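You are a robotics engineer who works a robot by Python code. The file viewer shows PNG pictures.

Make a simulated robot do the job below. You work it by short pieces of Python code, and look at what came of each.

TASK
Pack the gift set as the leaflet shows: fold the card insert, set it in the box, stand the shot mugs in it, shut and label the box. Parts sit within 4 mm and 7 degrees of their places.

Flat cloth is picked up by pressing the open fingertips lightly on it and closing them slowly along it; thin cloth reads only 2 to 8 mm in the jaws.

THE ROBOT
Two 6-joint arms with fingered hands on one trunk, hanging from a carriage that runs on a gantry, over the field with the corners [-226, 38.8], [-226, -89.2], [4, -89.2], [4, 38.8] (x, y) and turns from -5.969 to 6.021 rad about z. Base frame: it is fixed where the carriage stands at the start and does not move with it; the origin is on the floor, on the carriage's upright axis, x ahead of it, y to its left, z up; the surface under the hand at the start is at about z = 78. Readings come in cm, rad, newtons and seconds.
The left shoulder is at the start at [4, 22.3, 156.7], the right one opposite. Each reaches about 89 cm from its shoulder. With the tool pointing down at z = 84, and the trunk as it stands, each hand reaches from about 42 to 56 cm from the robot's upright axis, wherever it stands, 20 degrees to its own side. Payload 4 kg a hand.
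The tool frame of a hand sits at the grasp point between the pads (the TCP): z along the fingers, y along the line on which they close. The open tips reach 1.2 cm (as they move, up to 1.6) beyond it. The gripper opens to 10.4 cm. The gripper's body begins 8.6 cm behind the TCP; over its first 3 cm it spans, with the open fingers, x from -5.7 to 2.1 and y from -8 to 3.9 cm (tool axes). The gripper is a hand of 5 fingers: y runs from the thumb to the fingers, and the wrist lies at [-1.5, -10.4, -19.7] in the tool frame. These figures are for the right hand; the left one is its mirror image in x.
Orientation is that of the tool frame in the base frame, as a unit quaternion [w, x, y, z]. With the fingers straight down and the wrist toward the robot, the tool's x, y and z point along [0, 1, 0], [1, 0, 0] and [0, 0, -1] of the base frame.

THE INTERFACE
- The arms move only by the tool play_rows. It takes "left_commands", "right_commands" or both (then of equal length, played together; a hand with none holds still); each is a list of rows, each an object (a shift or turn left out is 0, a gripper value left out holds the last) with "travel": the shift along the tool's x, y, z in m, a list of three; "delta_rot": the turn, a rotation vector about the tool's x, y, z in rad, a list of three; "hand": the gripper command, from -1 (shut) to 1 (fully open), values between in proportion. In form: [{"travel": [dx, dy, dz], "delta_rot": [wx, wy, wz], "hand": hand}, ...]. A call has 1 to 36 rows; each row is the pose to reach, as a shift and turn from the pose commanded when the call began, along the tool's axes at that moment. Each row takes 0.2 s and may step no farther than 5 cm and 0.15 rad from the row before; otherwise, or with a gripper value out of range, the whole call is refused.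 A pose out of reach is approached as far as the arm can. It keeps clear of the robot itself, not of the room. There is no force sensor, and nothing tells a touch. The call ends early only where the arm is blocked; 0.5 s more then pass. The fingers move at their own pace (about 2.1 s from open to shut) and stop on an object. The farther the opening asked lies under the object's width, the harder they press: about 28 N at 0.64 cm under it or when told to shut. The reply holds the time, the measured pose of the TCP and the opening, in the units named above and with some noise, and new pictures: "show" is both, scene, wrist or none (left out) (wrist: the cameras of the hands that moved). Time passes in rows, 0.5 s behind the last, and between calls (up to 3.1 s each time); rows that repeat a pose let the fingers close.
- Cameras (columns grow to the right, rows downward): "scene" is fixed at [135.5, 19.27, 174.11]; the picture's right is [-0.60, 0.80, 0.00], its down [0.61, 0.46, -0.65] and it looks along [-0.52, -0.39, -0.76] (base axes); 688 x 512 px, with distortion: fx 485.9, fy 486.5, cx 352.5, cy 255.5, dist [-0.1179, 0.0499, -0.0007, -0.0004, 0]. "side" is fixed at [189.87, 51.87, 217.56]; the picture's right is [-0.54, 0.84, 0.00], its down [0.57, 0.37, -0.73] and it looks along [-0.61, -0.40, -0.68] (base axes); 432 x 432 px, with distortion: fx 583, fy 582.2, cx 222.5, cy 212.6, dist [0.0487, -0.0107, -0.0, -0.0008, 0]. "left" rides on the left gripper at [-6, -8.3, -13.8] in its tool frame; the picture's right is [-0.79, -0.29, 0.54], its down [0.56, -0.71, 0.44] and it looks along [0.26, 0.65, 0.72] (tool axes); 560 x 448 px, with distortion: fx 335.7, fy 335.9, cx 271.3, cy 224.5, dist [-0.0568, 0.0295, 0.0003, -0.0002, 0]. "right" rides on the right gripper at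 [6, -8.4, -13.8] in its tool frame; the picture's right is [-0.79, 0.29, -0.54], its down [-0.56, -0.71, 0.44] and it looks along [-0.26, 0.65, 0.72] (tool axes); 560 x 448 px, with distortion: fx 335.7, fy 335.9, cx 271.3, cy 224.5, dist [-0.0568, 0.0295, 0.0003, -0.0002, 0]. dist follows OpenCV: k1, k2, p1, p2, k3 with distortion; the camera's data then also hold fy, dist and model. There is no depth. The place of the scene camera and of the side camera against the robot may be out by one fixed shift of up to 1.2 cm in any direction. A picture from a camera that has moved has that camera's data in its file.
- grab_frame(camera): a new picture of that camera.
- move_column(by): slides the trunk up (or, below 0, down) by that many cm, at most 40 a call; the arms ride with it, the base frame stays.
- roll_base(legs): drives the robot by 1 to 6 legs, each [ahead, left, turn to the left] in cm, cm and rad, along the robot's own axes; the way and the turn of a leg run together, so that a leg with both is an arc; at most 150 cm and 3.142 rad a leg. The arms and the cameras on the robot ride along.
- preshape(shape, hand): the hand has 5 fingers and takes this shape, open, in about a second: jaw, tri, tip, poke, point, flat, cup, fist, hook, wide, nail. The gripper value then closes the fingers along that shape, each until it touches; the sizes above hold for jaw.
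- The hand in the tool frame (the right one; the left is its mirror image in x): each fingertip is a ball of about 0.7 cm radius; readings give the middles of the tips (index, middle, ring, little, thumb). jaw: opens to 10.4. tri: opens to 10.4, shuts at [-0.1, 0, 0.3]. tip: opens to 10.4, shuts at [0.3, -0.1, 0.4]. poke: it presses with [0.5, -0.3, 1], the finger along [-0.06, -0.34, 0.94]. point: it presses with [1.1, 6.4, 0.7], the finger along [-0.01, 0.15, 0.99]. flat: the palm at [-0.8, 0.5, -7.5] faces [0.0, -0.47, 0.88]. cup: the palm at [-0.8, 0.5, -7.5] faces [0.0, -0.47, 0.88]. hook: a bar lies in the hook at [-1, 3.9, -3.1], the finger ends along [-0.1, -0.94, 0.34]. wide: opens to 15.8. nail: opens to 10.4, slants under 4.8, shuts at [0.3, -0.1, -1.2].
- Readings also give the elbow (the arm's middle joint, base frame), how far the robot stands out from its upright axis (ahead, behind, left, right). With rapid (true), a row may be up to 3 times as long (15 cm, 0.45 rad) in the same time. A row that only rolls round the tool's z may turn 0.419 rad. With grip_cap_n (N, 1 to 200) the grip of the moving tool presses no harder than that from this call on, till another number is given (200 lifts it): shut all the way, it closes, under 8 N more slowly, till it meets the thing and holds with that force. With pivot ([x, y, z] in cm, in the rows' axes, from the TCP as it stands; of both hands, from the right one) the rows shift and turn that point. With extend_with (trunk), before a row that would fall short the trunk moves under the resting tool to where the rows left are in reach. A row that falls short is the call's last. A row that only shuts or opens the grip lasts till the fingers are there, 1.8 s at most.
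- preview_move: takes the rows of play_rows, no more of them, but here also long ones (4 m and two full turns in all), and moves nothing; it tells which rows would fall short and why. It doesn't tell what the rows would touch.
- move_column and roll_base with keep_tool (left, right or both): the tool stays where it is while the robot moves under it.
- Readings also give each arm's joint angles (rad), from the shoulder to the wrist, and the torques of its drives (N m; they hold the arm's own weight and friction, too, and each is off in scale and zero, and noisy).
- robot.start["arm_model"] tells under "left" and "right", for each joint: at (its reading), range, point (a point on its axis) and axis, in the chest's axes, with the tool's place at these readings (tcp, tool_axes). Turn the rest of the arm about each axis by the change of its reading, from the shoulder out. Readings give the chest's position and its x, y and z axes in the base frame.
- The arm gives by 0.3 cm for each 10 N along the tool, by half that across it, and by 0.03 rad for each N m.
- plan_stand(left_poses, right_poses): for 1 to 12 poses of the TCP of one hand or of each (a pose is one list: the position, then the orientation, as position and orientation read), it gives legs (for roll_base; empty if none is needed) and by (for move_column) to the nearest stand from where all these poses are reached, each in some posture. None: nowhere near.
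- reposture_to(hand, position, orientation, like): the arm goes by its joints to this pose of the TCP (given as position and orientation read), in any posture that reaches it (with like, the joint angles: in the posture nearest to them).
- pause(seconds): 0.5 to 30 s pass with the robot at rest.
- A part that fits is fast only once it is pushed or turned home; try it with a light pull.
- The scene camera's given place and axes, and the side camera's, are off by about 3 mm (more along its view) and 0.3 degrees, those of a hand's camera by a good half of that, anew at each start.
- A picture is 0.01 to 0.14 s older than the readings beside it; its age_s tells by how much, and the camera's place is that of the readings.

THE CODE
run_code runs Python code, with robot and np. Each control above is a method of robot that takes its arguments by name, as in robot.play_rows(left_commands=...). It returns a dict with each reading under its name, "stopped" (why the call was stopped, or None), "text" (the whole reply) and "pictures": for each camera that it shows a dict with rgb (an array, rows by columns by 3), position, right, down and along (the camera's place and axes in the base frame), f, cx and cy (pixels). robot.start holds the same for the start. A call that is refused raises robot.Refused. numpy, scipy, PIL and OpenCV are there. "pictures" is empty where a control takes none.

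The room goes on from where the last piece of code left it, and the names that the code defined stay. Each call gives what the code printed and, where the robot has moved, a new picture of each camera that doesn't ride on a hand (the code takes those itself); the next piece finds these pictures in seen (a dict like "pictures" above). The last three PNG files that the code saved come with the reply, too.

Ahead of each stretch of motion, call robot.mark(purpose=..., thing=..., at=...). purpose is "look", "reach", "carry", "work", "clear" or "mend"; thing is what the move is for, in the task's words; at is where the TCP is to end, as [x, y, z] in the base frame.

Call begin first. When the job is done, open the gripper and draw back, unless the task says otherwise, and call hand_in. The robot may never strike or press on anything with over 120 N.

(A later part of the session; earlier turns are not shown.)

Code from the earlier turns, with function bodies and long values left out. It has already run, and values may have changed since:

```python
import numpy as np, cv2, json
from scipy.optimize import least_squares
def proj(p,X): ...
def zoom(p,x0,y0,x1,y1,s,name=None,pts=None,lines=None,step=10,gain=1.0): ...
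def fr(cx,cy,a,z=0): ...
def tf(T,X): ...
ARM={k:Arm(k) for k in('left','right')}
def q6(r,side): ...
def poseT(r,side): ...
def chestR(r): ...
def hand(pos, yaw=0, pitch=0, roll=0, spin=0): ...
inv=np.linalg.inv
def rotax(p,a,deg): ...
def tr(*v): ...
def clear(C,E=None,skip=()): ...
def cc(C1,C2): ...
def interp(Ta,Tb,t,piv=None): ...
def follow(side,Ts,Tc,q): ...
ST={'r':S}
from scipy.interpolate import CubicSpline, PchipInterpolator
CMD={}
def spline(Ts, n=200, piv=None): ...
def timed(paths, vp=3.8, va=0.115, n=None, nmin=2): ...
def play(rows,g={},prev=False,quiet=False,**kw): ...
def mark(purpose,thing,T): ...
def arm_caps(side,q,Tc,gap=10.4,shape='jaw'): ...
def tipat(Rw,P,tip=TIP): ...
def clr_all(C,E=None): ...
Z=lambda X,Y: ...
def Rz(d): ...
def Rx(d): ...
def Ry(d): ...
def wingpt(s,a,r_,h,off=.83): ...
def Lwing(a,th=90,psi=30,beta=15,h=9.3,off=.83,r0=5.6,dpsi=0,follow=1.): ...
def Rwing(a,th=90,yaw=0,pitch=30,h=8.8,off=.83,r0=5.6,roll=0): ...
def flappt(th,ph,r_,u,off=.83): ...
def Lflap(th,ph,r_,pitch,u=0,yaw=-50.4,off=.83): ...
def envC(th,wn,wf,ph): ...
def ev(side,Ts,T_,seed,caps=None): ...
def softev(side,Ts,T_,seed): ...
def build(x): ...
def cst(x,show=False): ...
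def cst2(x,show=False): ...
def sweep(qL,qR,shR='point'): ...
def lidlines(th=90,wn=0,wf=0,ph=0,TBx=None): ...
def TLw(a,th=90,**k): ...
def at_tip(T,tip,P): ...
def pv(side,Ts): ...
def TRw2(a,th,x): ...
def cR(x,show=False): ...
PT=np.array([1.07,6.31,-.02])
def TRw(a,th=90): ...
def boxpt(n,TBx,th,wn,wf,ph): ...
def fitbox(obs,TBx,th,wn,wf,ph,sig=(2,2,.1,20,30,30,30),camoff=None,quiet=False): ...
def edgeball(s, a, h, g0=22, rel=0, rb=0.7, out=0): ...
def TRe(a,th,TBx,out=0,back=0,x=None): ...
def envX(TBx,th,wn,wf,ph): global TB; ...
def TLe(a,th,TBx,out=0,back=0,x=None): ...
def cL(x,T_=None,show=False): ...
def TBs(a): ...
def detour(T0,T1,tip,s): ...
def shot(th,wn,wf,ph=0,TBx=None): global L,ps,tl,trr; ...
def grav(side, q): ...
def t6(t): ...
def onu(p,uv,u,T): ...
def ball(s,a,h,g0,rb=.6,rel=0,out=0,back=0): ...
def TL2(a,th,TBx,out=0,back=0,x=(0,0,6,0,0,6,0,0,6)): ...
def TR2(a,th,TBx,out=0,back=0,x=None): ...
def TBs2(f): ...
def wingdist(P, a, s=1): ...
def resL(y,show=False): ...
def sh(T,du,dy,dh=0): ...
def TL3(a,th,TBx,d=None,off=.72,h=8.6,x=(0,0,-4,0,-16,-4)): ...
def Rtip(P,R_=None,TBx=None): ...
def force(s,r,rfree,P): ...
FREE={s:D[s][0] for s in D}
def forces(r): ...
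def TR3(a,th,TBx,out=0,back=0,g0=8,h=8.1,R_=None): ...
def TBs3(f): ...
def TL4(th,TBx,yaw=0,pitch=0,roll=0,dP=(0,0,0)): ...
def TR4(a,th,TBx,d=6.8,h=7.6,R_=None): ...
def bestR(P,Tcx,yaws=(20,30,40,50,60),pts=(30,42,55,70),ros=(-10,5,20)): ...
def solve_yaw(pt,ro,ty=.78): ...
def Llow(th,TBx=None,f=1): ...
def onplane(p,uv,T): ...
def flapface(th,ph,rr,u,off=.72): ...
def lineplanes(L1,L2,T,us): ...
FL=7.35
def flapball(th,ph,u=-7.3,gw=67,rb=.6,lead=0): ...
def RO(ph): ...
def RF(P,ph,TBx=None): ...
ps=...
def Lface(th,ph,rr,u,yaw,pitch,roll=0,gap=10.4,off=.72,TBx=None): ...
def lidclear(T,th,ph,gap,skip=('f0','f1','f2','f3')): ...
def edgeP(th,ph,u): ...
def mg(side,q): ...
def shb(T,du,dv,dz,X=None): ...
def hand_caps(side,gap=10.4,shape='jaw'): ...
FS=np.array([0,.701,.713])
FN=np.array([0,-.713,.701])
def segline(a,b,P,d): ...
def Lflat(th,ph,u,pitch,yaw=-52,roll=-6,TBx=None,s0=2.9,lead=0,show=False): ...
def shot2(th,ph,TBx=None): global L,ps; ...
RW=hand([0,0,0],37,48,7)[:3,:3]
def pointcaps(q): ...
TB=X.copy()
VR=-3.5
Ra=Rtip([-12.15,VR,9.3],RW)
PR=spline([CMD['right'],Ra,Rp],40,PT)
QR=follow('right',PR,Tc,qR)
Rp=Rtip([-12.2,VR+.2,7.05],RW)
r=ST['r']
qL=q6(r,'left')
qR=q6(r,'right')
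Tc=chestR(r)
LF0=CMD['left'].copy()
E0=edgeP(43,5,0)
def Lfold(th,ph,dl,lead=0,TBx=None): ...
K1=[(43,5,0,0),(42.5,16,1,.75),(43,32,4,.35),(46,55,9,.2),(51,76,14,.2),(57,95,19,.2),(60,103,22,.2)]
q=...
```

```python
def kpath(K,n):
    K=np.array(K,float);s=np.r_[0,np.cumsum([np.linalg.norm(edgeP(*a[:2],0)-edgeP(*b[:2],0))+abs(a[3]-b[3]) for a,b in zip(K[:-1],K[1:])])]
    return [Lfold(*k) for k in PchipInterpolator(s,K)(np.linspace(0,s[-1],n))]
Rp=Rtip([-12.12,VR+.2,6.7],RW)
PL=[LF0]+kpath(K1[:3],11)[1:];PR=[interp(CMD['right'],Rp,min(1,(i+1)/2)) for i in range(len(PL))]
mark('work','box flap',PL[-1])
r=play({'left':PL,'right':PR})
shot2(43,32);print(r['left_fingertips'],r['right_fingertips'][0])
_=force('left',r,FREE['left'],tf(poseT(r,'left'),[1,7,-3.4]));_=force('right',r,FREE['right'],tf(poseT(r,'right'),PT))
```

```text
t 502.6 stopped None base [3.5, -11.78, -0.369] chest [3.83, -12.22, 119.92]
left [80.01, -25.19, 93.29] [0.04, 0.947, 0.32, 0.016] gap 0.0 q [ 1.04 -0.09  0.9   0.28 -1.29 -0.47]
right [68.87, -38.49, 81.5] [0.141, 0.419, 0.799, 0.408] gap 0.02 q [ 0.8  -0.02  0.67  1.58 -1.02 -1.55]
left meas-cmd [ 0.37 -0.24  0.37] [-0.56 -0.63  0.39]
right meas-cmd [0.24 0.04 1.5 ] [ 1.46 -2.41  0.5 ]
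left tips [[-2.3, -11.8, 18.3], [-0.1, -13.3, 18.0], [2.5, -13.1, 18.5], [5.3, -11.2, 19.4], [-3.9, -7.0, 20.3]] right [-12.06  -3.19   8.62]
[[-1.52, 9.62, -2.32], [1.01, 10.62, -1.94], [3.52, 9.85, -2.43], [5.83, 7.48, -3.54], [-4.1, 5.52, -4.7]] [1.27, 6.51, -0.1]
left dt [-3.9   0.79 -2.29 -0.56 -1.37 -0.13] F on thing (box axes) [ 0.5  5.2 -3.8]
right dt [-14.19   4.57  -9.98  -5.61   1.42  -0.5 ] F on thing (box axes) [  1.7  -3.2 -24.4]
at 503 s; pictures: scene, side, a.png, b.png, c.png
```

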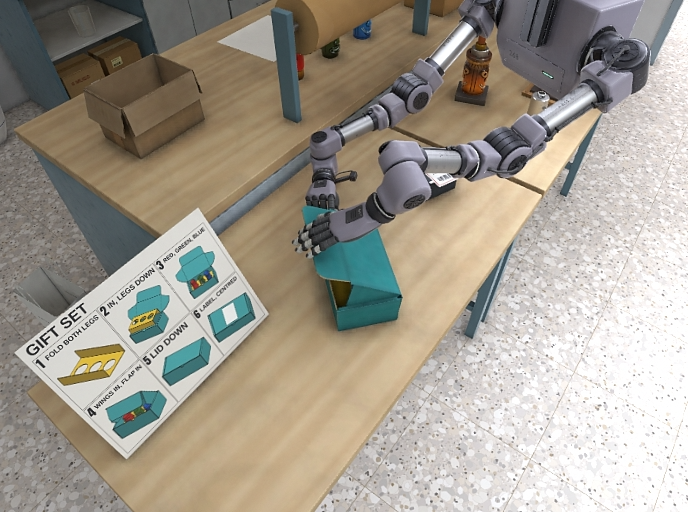

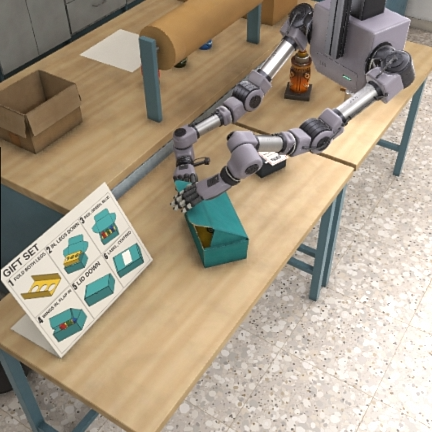

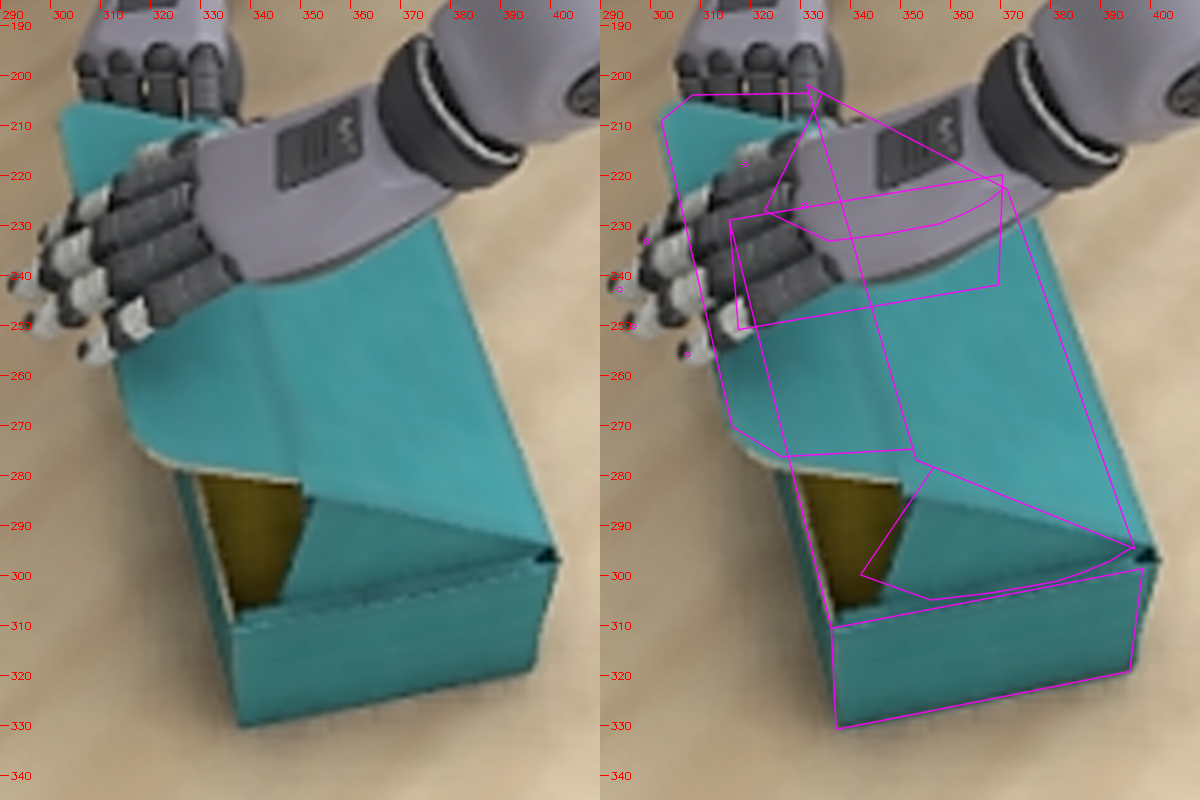

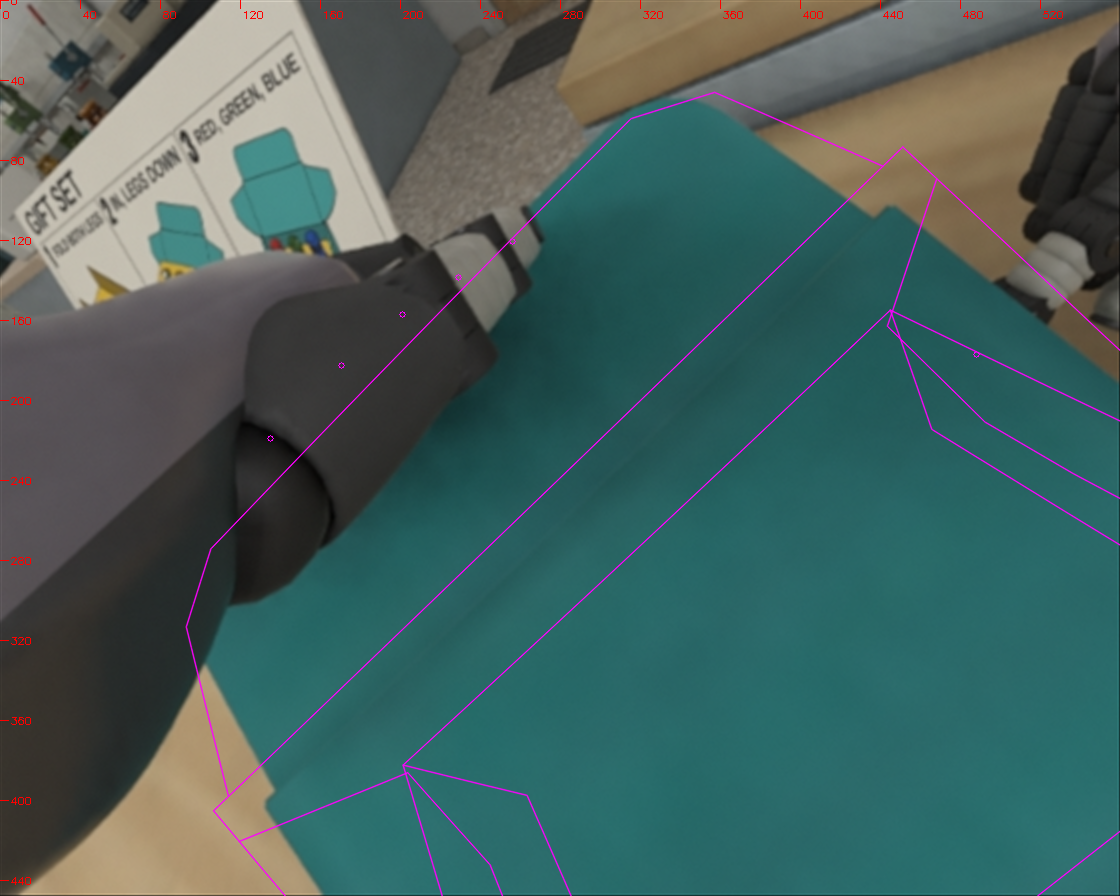

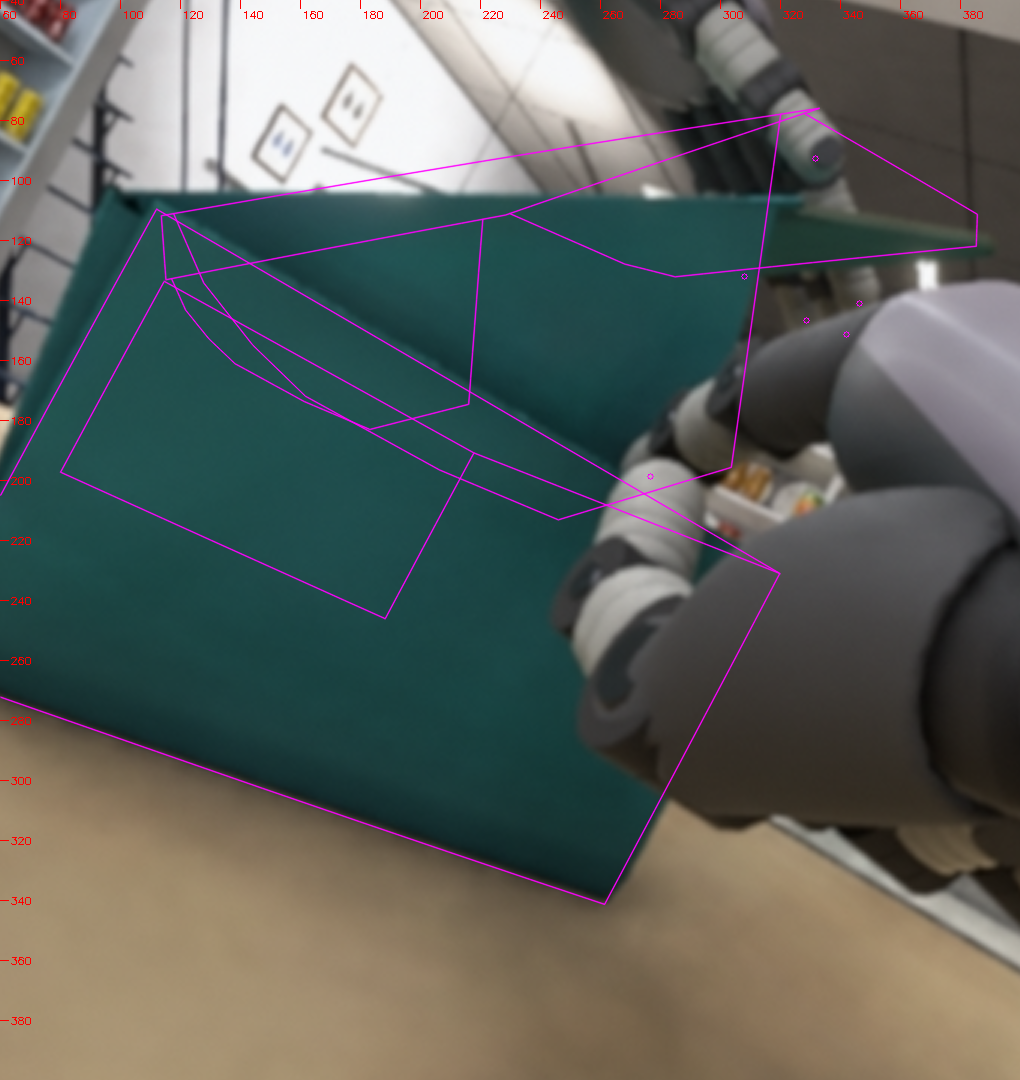

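```python
zoom(ps[0],305,255,410,340,10,'a.png',step=5,gain=1.3)
zoom(ps[2],20,70,410,360,3,'b.png',step=20,gain=1.8)
zoom(ps[3],100,20,560,448,2.4,'c.png',step=20,gain=1.5)
```

```text
at 503 s; pictures: a.png, b.png, c.png
```

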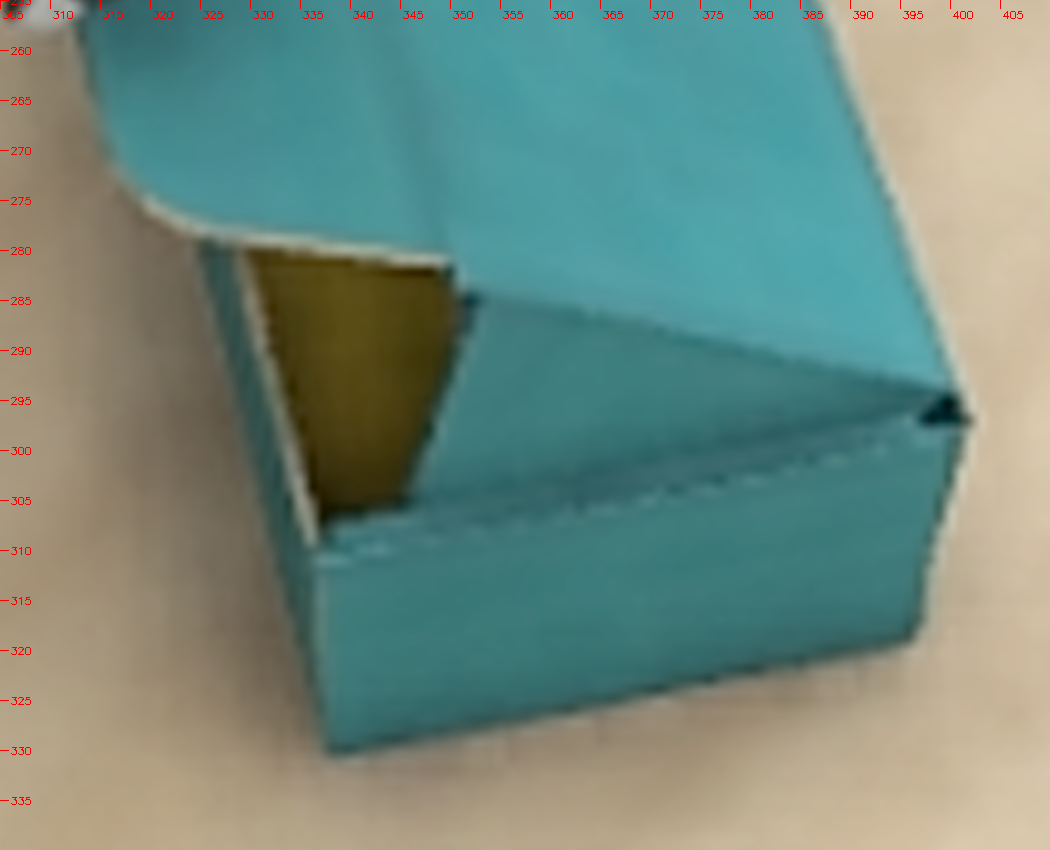

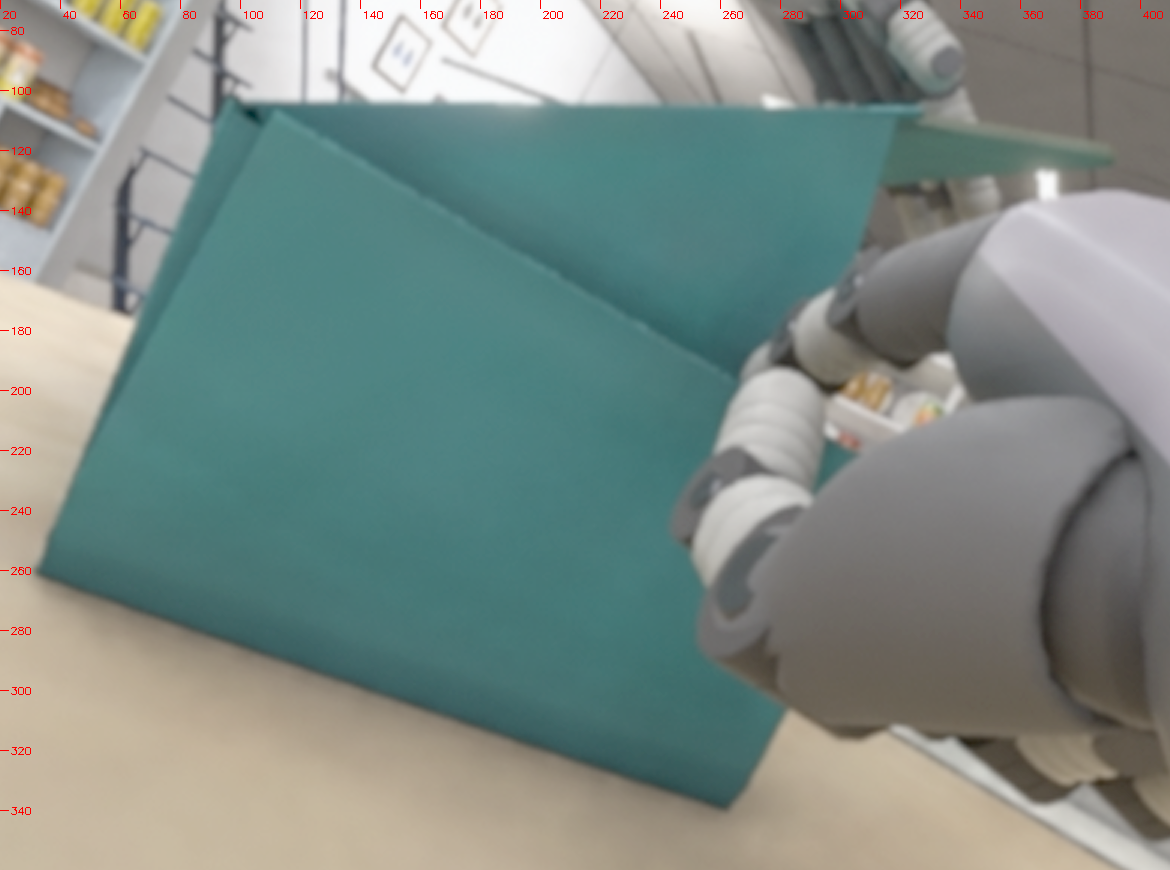

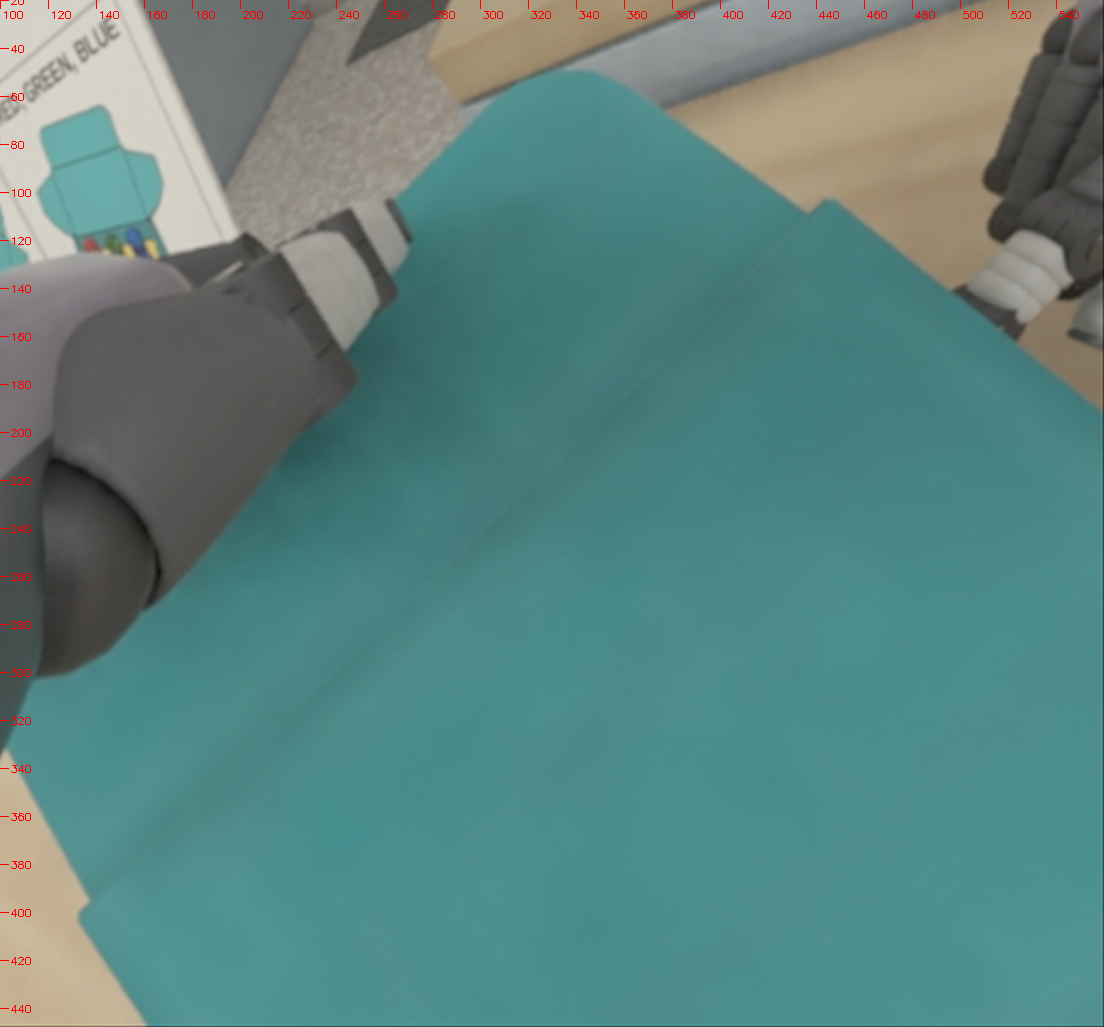

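```python
def chain(bw,th,ph):
    H=np.array([6.9+8.27*np.sin(np.radians(bw)),8.27*np.cos(np.radians(bw))]);C=H+13.5*np.array([-np.cos(np.radians(th)),np.sin(np.radians(th))]);fd=np.radians(th-ph)
    return H,C,C+FL*np.array([-np.cos(fd),np.sin(fd)])
def TBw(bw,TBx=None):
    H=chain(bw,0,0)[0];return (TB if TBx is None else TBx)@tr(0,H[0]-6.9,H[1]-8.27)
def fit2(obs,lines,bw,th,ph,TBx=None,sig=(.5,.5,.03)):
    TBx=TB if TBx is None else TBx;cams=[]
    for p in [o[0] for o in obs+lines]:
        if not any(p is c for c in cams):cams.append(p)
    def pt(n,T,x,i):return boxpt(n,T if n[0]=='B' else TBw(x[3],T),x[4],90,90,x[5])+x[6+3*i:9+3*i]
    def res(x):
        T=TBx@fr(x[0],x[1],x[2],0);o=[]
        for p,n,uv in obs:
            i=[j for j,c in enumerate(cams) if c is p][0];P=pt(n,T,x,i);d=np.linalg.norm(P-np.array(p['position']));o.append((proj(p,P)-uv)/max(.5,.08*p['f']/d))
        for p,n1,n2,uv in lines:
            i=[j for j,c in enumerate(cams) if c is p][0];A,B=pt(n1,T,x,i),pt(n2,T,x,i);U=proj(p,np.linspace(A,B,21));k=min(19,np.linalg.norm((U[1:]+U[:-1])/2-uv,axis=1).argmin());t=U[k+1]-U[k];t/=np.linalg.norm(t);w=np.array(uv)-U[k]
            o.append([(t[0]*w[1]-t[1]*w[0])/max(.5,.08*p['f']/np.linalg.norm((A+B)/2-np.array(p['position'])))])
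        return np.concatenate(o+[x[:3]/np.array(sig),(x[3:6]-[bw,th,ph])/30,x[6:]/.12])
    f=least_squares(res,np.r_[0,0,0,bw,th,ph,np.zeros(3*len(cams))],loss='soft_l1');x=f.x
    print('res',f.fun[:2*len(obs)+len(lines)].round(1),'\nd',x[:3].round(3),'bw,th,ph',x[3:6].round(1),'chain',[c.round(2).tolist() for c in chain(*x[3:6])]);return TBx@fr(x[0],x[1],x[2],0),x[3:6]
obs=[(ps[0],('B',[12.35,-6.95,0]),(337.7,330.7)),(ps[0],('B',[12.35,6.95,0]),(396.6,319.0)),(ps[0],('B',[12.35,-6.95,8.23]),(336.2,311.3)),(ps[0],('L',[12.35,0,0]),(402.2,296.7)),
(ps[0],('L',[11.28,0,13.5]),(350.2,283.7)),
(ps[2],('B',[-12.35,6.95,0]),(32,261)),(ps[2],('B',[-12.35,-6.95,0]),(262.7,340)),(ps[2],('L',[-12.35,0,0]),(95.5,102.5)),(ps[2],('L',[-11.28,0,13.5]),(327,106.5)),
(ps[3],('L',[-11.28,0,13.5]),(445.6,102)),(ps[3],('L',[11.28,0,13.5]),(132,401))]
eA,eB=('P',[-8,0,13.5+FL]),('P',[8,0,13.5+FL])
lines=[(ps[0],('P',[10.7,0,13.5]),('P',[10.7,0,19]),(328,278.7)),(ps[0],eA,eB,(313,260)),(ps[3],eA,eB,(283,83)),(ps[3],('P',[-10.7,0,13.5]),('P',[-10.7,0,19]),(378,65)),(ps[2],('P',[-10.7,0,13.5]),('P',[-10.7,0,19]),(372,116.5)),(ps[2],eA,eB,(365,127.5))]
X,an=fit2(obs,lines,5,35,15)
```

```text
res [-0.5  0.6 -1.   0.3  0.7 -1.1 -0.3  2.4  0.6 -0.8 -0.2  0.4 -0.6  0.5  1.7 -1.3 -0.2  0.6  0.2 -1.9  0.1 -0.2 -0.1  0.3  1.7  1.5 -0.9 -1.8] 
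d [ 0.06 -0.    0.01] bw,th,ph [ 5.7 33.   7.3] chain [[7.72, 8.23], [-3.61, 15.58], [-10.23, 18.76]]
at 503 s; pictures: none, as the robot has not moved
```

```python
r=ST['r'];qL=q6(r,'left');qR=q6(r,'right');Tc=chestR(r);TBk=TB.copy()
print(ARM['right'].rng)
cE=tf(inv(poseT(r,'left')),tf(TB,[0,-10.23,18.76]));print('edge in tool',cE,cE@FS,cE@FN)
FD=np.array([-.01,.15,.99]);FD/=np.linalg.norm(FD)
def fulP(th,ph,rr=1.3,off=-.95,bw=0):
    H,C,E_=chain(bw,th,ph);fd=np.radians(th-ph);return np.r_[-10.7,C+rr*np.array([-np.cos(fd),np.sin(fd)])+off*np.array([np.sin(fd),np.cos(fd)])]
for th in(36,42):
    out=[]
    for yw in(30,38,45,52):
        for pt in(56,62,68,74):
            for ro in(-20,-5,10,25):
                T=tipat(hand([0,0,0],yw,pt,ro)[:3,:3],tf(TB,fulP(th,5)),PT-1.4*FD);q,e=ARM['right'].ik(inv(Tc)@T,qR)
                if e<.05:
                    C=pointcaps(q);E=envX(TB,th,92,92,5);o=[x for x in clr_all(C,E) if x[1]!='f0'][0]
                    out.append((round(mg('right',q),2),yw,pt,ro,q.round(2).tolist(),o))
    print(th);[print(o) for o in sorted(out)[::-1][:14]]
```

```text
[[-1.15  2.97]
 [-0.4   2.57]
 [ 0.03  2.51]
 [-2.86  2.86]
 [-2.01  2.01]
 [-3.    3.  ]]
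edge in tool [ 0.42  7.65 -2.92] 3.2781437807377105 -7.501368987310445
36
(0.34, 38, 56, 25, [0.86, -0.06, 0.69, 1.6, -0.97, -1.19], (1.0, 'th', 'wingN0'))
(0.34, 30, 62, -5, [0.83, -0.06, 0.68, 1.78, -0.88, -1.86], (0.9, 'th', 'wingN0'))
(0.34, 30, 62, -20, [0.91, -0.04, 0.57, 1.8, -0.94, -2.14], (1.2, 'th', 'wingN0'))
(0.32, 38, 62, 25, [0.89, -0.06, 0.54, 1.81, -0.96, -1.4], (0.8, 'th', 'wingN0'))
(0.32, 38, 56, 10, [0.94, -0.05, 0.53, 1.67, -0.99, -1.54], (1.1, 'th', 'wingN0'))
(0.32, 30, 62, 10, [0.76, -0.08, 0.8, 1.73, -0.82, -1.55], (0.6, 'th', 'wingN0'))
(0.32, 30, 56, -20, [0.77, -0.08, 0.91, 1.48, -0.86, -1.82], (1.3, 'th', 'wingN0'))
(0.31, 30, 56, -5, [0.75, -0.09, 0.92, 1.49, -0.84, -1.57], (1.0, 'th', 'wingN0'))
(0.3, 30, 68, 25, [0.72, -0.1, 0.77, 1.92, -0.77, -1.49], (0.2, 'th', 'wingN0'))
(0.3, 30, 56, 10, [0.72, -0.1, 0.95, 1.47, -0.82, -1.3], (0.8, 'th', 'wingN0'))
(0.27, 30, 62, 25, [0.69, -0.11, 0.92, 1.65, -0.76, -1.22], (0.4, 'th', 'wingN0'))
(0.25, 30, 56, 25, [0.69, -0.12, 1.0, 1.43, -0.81, -1.01], (0.7, 'th', 'wingN0'))
42
(0.35, 38, 62, 10, [0.89, -0.05, 0.6, 1.78, -0.99, -1.6], (0.9, 'th', 'wingN0'))
(0.35, 38, 56, -5, [0.87, -0.05, 0.74, 1.57, -1.0, -1.64], (1.3, 'th', 'wingN0'))
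(0.35, 38, 56, -20, [0.9, -0.05, 0.7, 1.58, -1.01, -1.9], (1.5, 'th', 'wingN0'))
(0.34, 38, 56, 10, [0.83, -0.06, 0.8, 1.55, -0.98, -1.36], (1.1, 'th', 'wingN0'))
(0.34, 30, 62, -20, [0.8, -0.06, 0.82, 1.67, -0.91, -1.97], (1.1, 'th', 'wingN0'))
(0.33, 38, 68, 25, [0.8, -0.07, 0.67, 1.9, -0.92, -1.43], (0.5, 'th', 'wingN0'))
(0.33, 38, 62, 25, [0.77, -0.08, 0.81, 1.68, -0.92, -1.22], (0.7, 'th', 'wingN0'))
(0.32, 38, 56, 25, [0.78, -0.08, 0.88, 1.51, -0.96, -1.06], (1.0, 'th', 'wingN0'))
(0.32, 30, 68, 10, [0.75, -0.08, 0.77, 1.91, -0.84, -1.7], (0.4, 'th', 'wingN0'))
(0.32, 30, 62, -5, [0.75, -0.08, 0.88, 1.67, -0.86, -1.71], (0.8, 'th', 'wingN0'))
(0.31, 30, 68, -5, [0.89, -0.05, 0.52, 1.98, -0.96, -2.06], (0.6, 'th', 'wingN0'))
(0.3, 30, 62, 10, [0.69, -0.1, 0.96, 1.63, -0.8, -1.42], (0.6, 'th', 'wingN0'))
(0.3, 30, 56, -20, [0.72, -0.1, 1.03, 1.4, -0.86, -1.71], (1.3, 'th', 'wingN0'))
(0.28, 30, 56, -5, [0.7, -0.11, 1.04, 1.4, -0.85, -1.47], (1.0, 'th', 'wingN0'))
at 503 s; pictures: none, as the robot has not moved
```

```python
RU=hand([0,0,0],36,62,5)[:3,:3]
Rpre=tipat(RU,tf(TB,fulP(42,5,1.3,-1.2)),PT+2.3*FD)
La=Lfold(37,6,2,0);Lb=Lfold(42,5,-3,-.15)
PLs=spline([CMD['left'],La,Lb],40,cE);PL=[PLs[int(i)] for i in np.linspace(0,39,7)[1:]]
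R1=Rtip([-12.2,VR+.2,9.4],RW);R2=Rtip([-13.3,VR,12.5],hand([0,0,0],36.5,53,6)[:3,:3])
PRs=timed({'right':spline([CMD['right'],R1,R2,Rpre],80,PT)},1.7,.08)['right']
PR=[CMD['right']]*3+PRs;PL=PL+[Lb]*(len(PR)-len(PL))
QR=follow('right',PR,Tc,qR);QL=follow('left',PL,Tc,qL);E=envX(TB,42,92,92,5)
for i in range(len(PR)):print(tf(inv(TB),tf(PR[i],PT)).round(1),QR[i].round(2),clear(pointcaps(QR[i]),E)[:2],cc(pointcaps(QR[i]),arm_caps('left',QL[i],Tc,10.4,'flat')))
mark('mend','box flap',Rpre)
r=play({'left':PL,'right':PR})
shot2(42,5);_=force('left',r,FREE['left'],tf(poseT(r,'left'),[1,7,-3.4]));FREE['right']=(q6(r,'right'),r['right_joint torques'])
```

```text
[-12.1  -3.3   6.7] [ 0.8  -0.03  0.65  1.53 -1.   -1.54] [(-1.0, 'f0', 'wallN'), (0.6, 'f0', 'wingN2')] (14.9, 'f0', 'th')
[-12.1  -3.3   6.7] [ 0.8  -0.03  0.65  1.53 -1.   -1.54] [(-1.0, 'f0', 'wallN'), (0.6, 'f0', 'wingN2')] (15.5, 'f0', 'th')
[-12.1  -3.3   6.7] [ 0.8  -0.03  0.65  1.53 -1.   -1.54] [(-1.0, 'f0', 'wallN'), (0.6, 'f0', 'wingN2')] (15.8, 'f0', 'th')
[-12.1  -3.3   7.2] [ 0.78 -0.03  0.7   1.5  -1.   -1.5 ] [(-1.0, 'f0', 'wallN'), (0.4, 'f0', 'wingN2')] (15.7, 'f0', 'th')
[-12.2  -3.3   8.5] [ 0.75 -0.04  0.81  1.45 -1.   -1.41] [(-0.5, 'f0', 'wallN'), (0.3, 'f0', 'wingN2')] (14.9, 'f0', 'th')
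[-12.3  -3.3  10. ] [ 0.72 -0.04  0.9   1.41 -1.01 -1.34] [(0.4, 'f0', 'wingN1'), (0.4, 'f0', 'wingN2')] (13.9, 'f0', 'th')
[-13.   -3.4  11.5] [ 0.69 -0.03  0.95  1.46 -1.   -1.35] [(1.1, 'f0', 'wingN1'), (1.1, 'f0', 'wingN2')] (13.0, 'f0', 'th')
[-13.3  -3.5  13.2] [ 0.68 -0.02  0.99  1.51 -0.99 -1.36] [(1.3, 'f0', 'wingN0'), (1.3, 'f0', 'wingN1')] (12.0, 'f0', 'th')
[-13.3  -3.7  14.8] [ 0.68 -0.02  1.    1.56 -0.98 -1.38] [(1.3, 'f0', 'wingN0'), (1.5, 'f0', 'wingN1')] (10.9, 'f0', 'th')
[-13.2  -4.   16.3] [ 0.69 -0.02  1.    1.61 -0.97 -1.41] [(1.5, 'f0', 'lid'), (1.6, 'f0', 'wingN0')] (9.8, 'f0', 'th')
[-12.9  -4.3  17.5] [ 0.71 -0.02  0.98  1.65 -0.97 -1.44] [(1.2, 'f0', 'lid'), (1.6, 'f0', 'flap')] (8.9, 'f0', 'th')
[-12.8  -4.4  17.9] [ 0.71 -0.02  0.97  1.67 -0.97 -1.45] [(1.3, 'f0', 'lid'), (1.4, 'f0', 'flap')] (8.6, 'f0', 'th')
t 505.5 stopped None base [3.5, -11.78, -0.369] chest [3.68, -12.11, 119.89]
left [79.39, -24.79, 95.14] [0.086, 0.944, 0.316, 0.046] gap 9.62 q [ 0.96 -0.09  1.1   0.31 -1.3  -0.48]
right [69.75, -39.1, 90.28] [0.201, 0.41, 0.753, 0.474] gap 0.02 q [ 0.71 -0.01  0.97  1.67 -0.97 -1.45]
left meas-cmd [-0.06  0.   -0.04] [ 0.03 -0.22  0.12]
right meas-cmd [-0.31 -0.04 -0.06] [-0.14  0.08 -0.17]
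left tips [[-2.4, -10.6, 21.3], [-0.2, -12.2, 21.0], [2.4, -11.9, 21.4], [5.2, -10.0, 22.1], [-4.1, -5.7, 22.6]] right [-13.04  -4.18  17.86]
left dt [-1.02 -0.53 -0.83 -0.1  -0.47 -0.04] F on thing (box axes) [-0.3  1.3 -1.5]
at 505 s; pictures: scene, side, a.png, b.png, c.png
```

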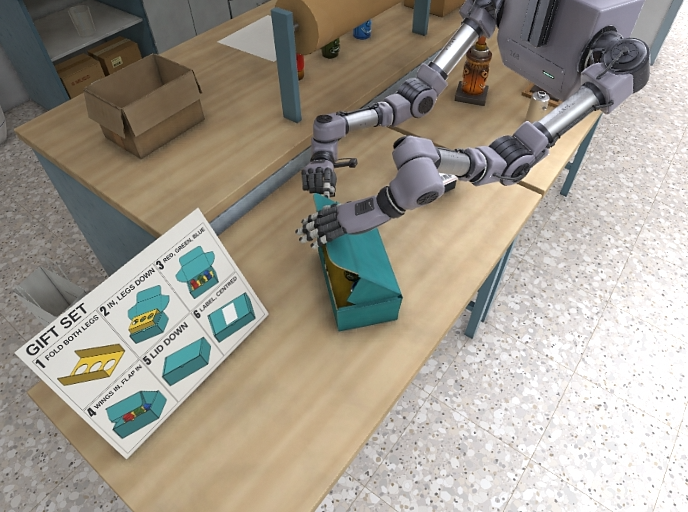

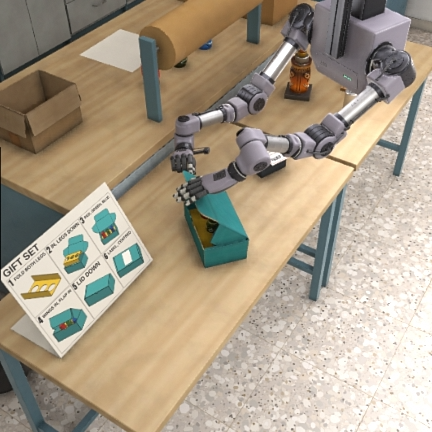

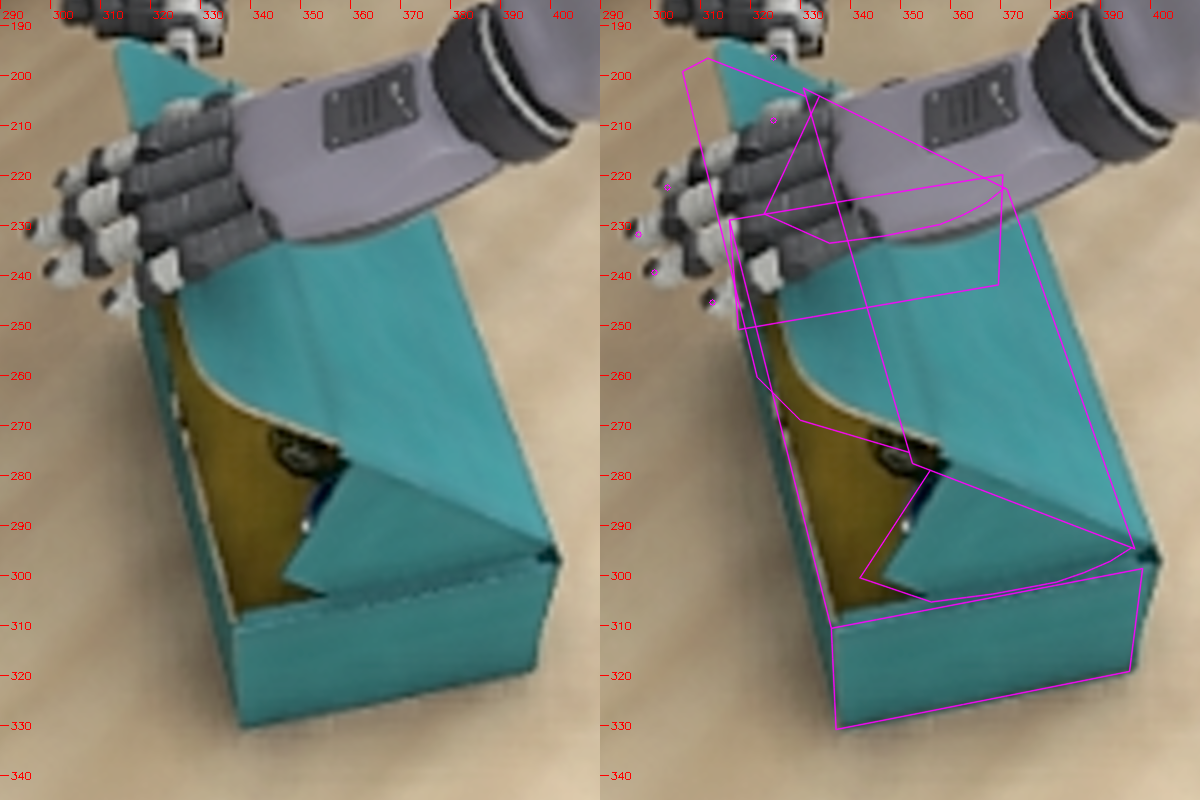

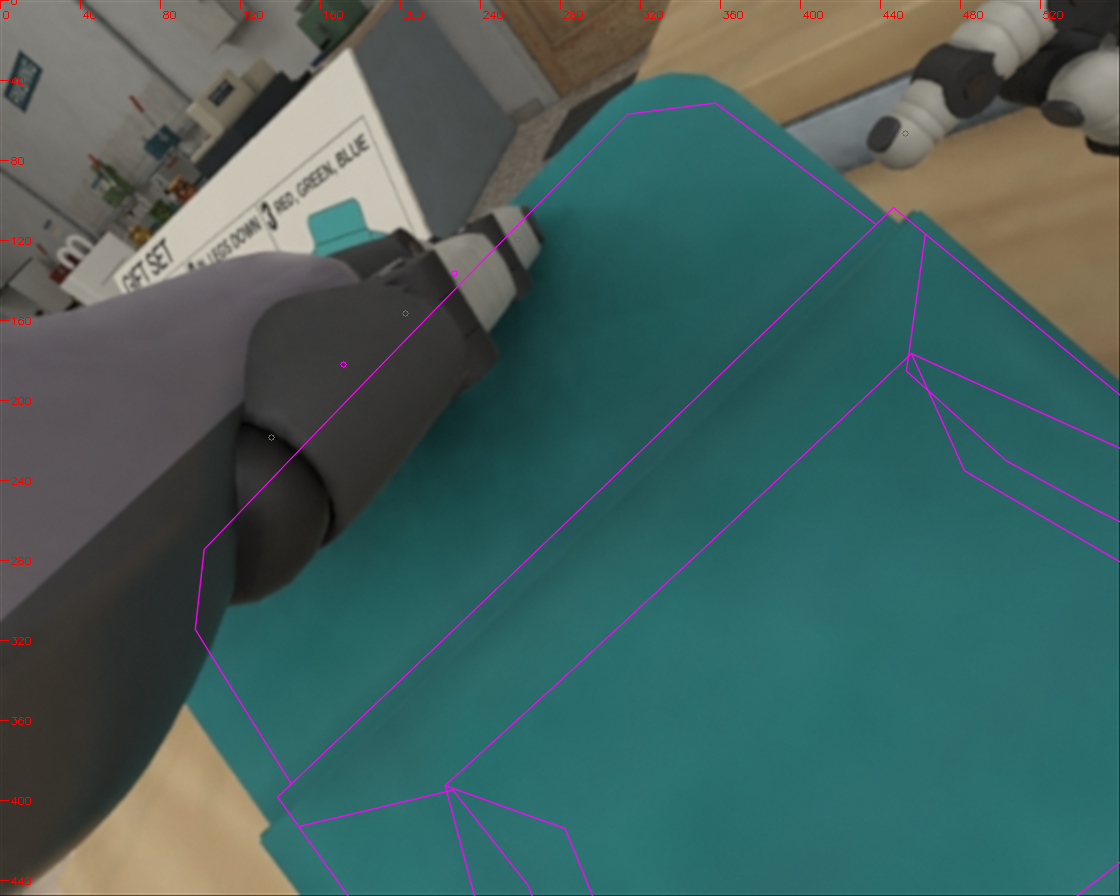

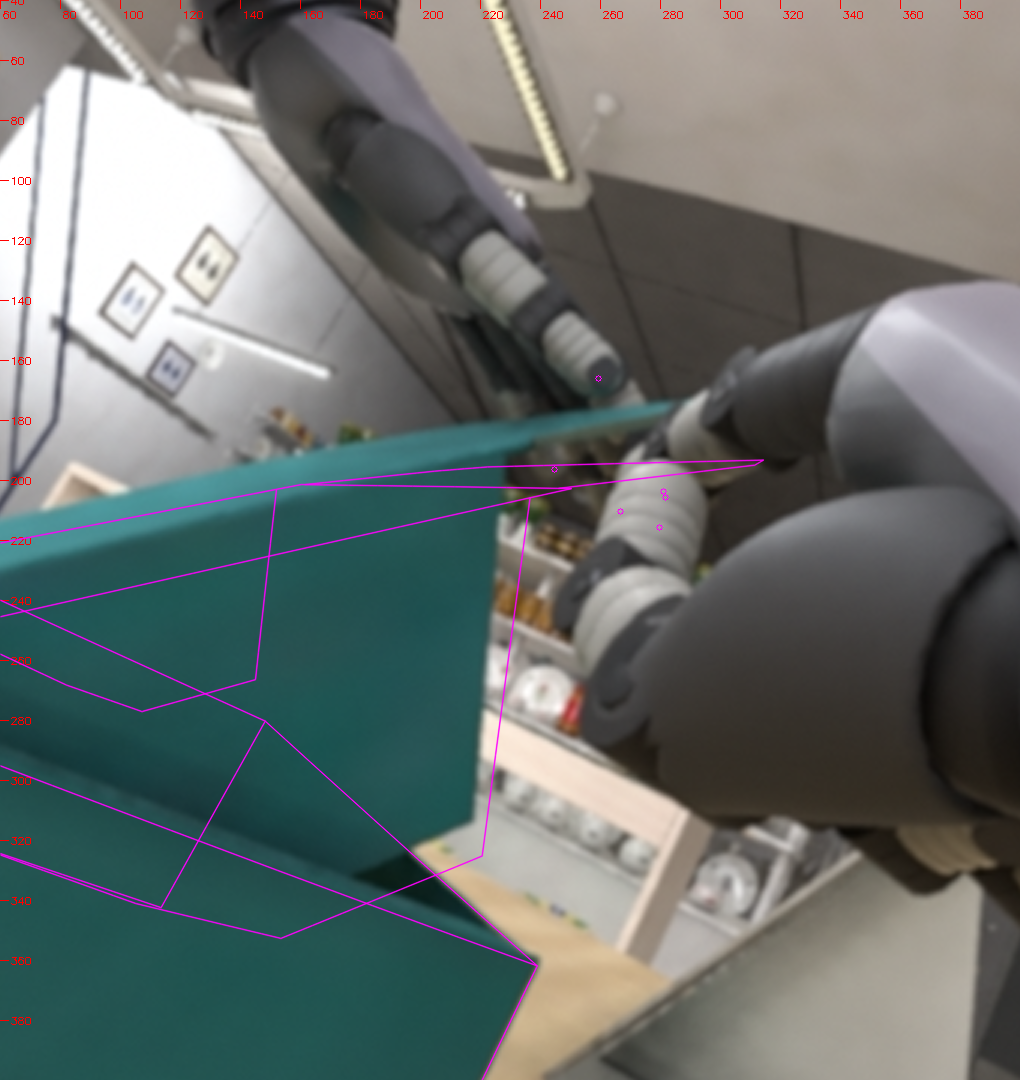

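```python
zoom(ps[0],305,235,410,340,10,'a.png',step=5,gain=1.3)
zoom(ps[2],0,150,330,448,3.4,'b.png',step=20,gain=1.8)
zoom(ps[3],100,0,560,448,2.4,'c.png',step=20,gain=1.5)
```

```text
at 505 s; pictures: a.png, b.png, c.png
```

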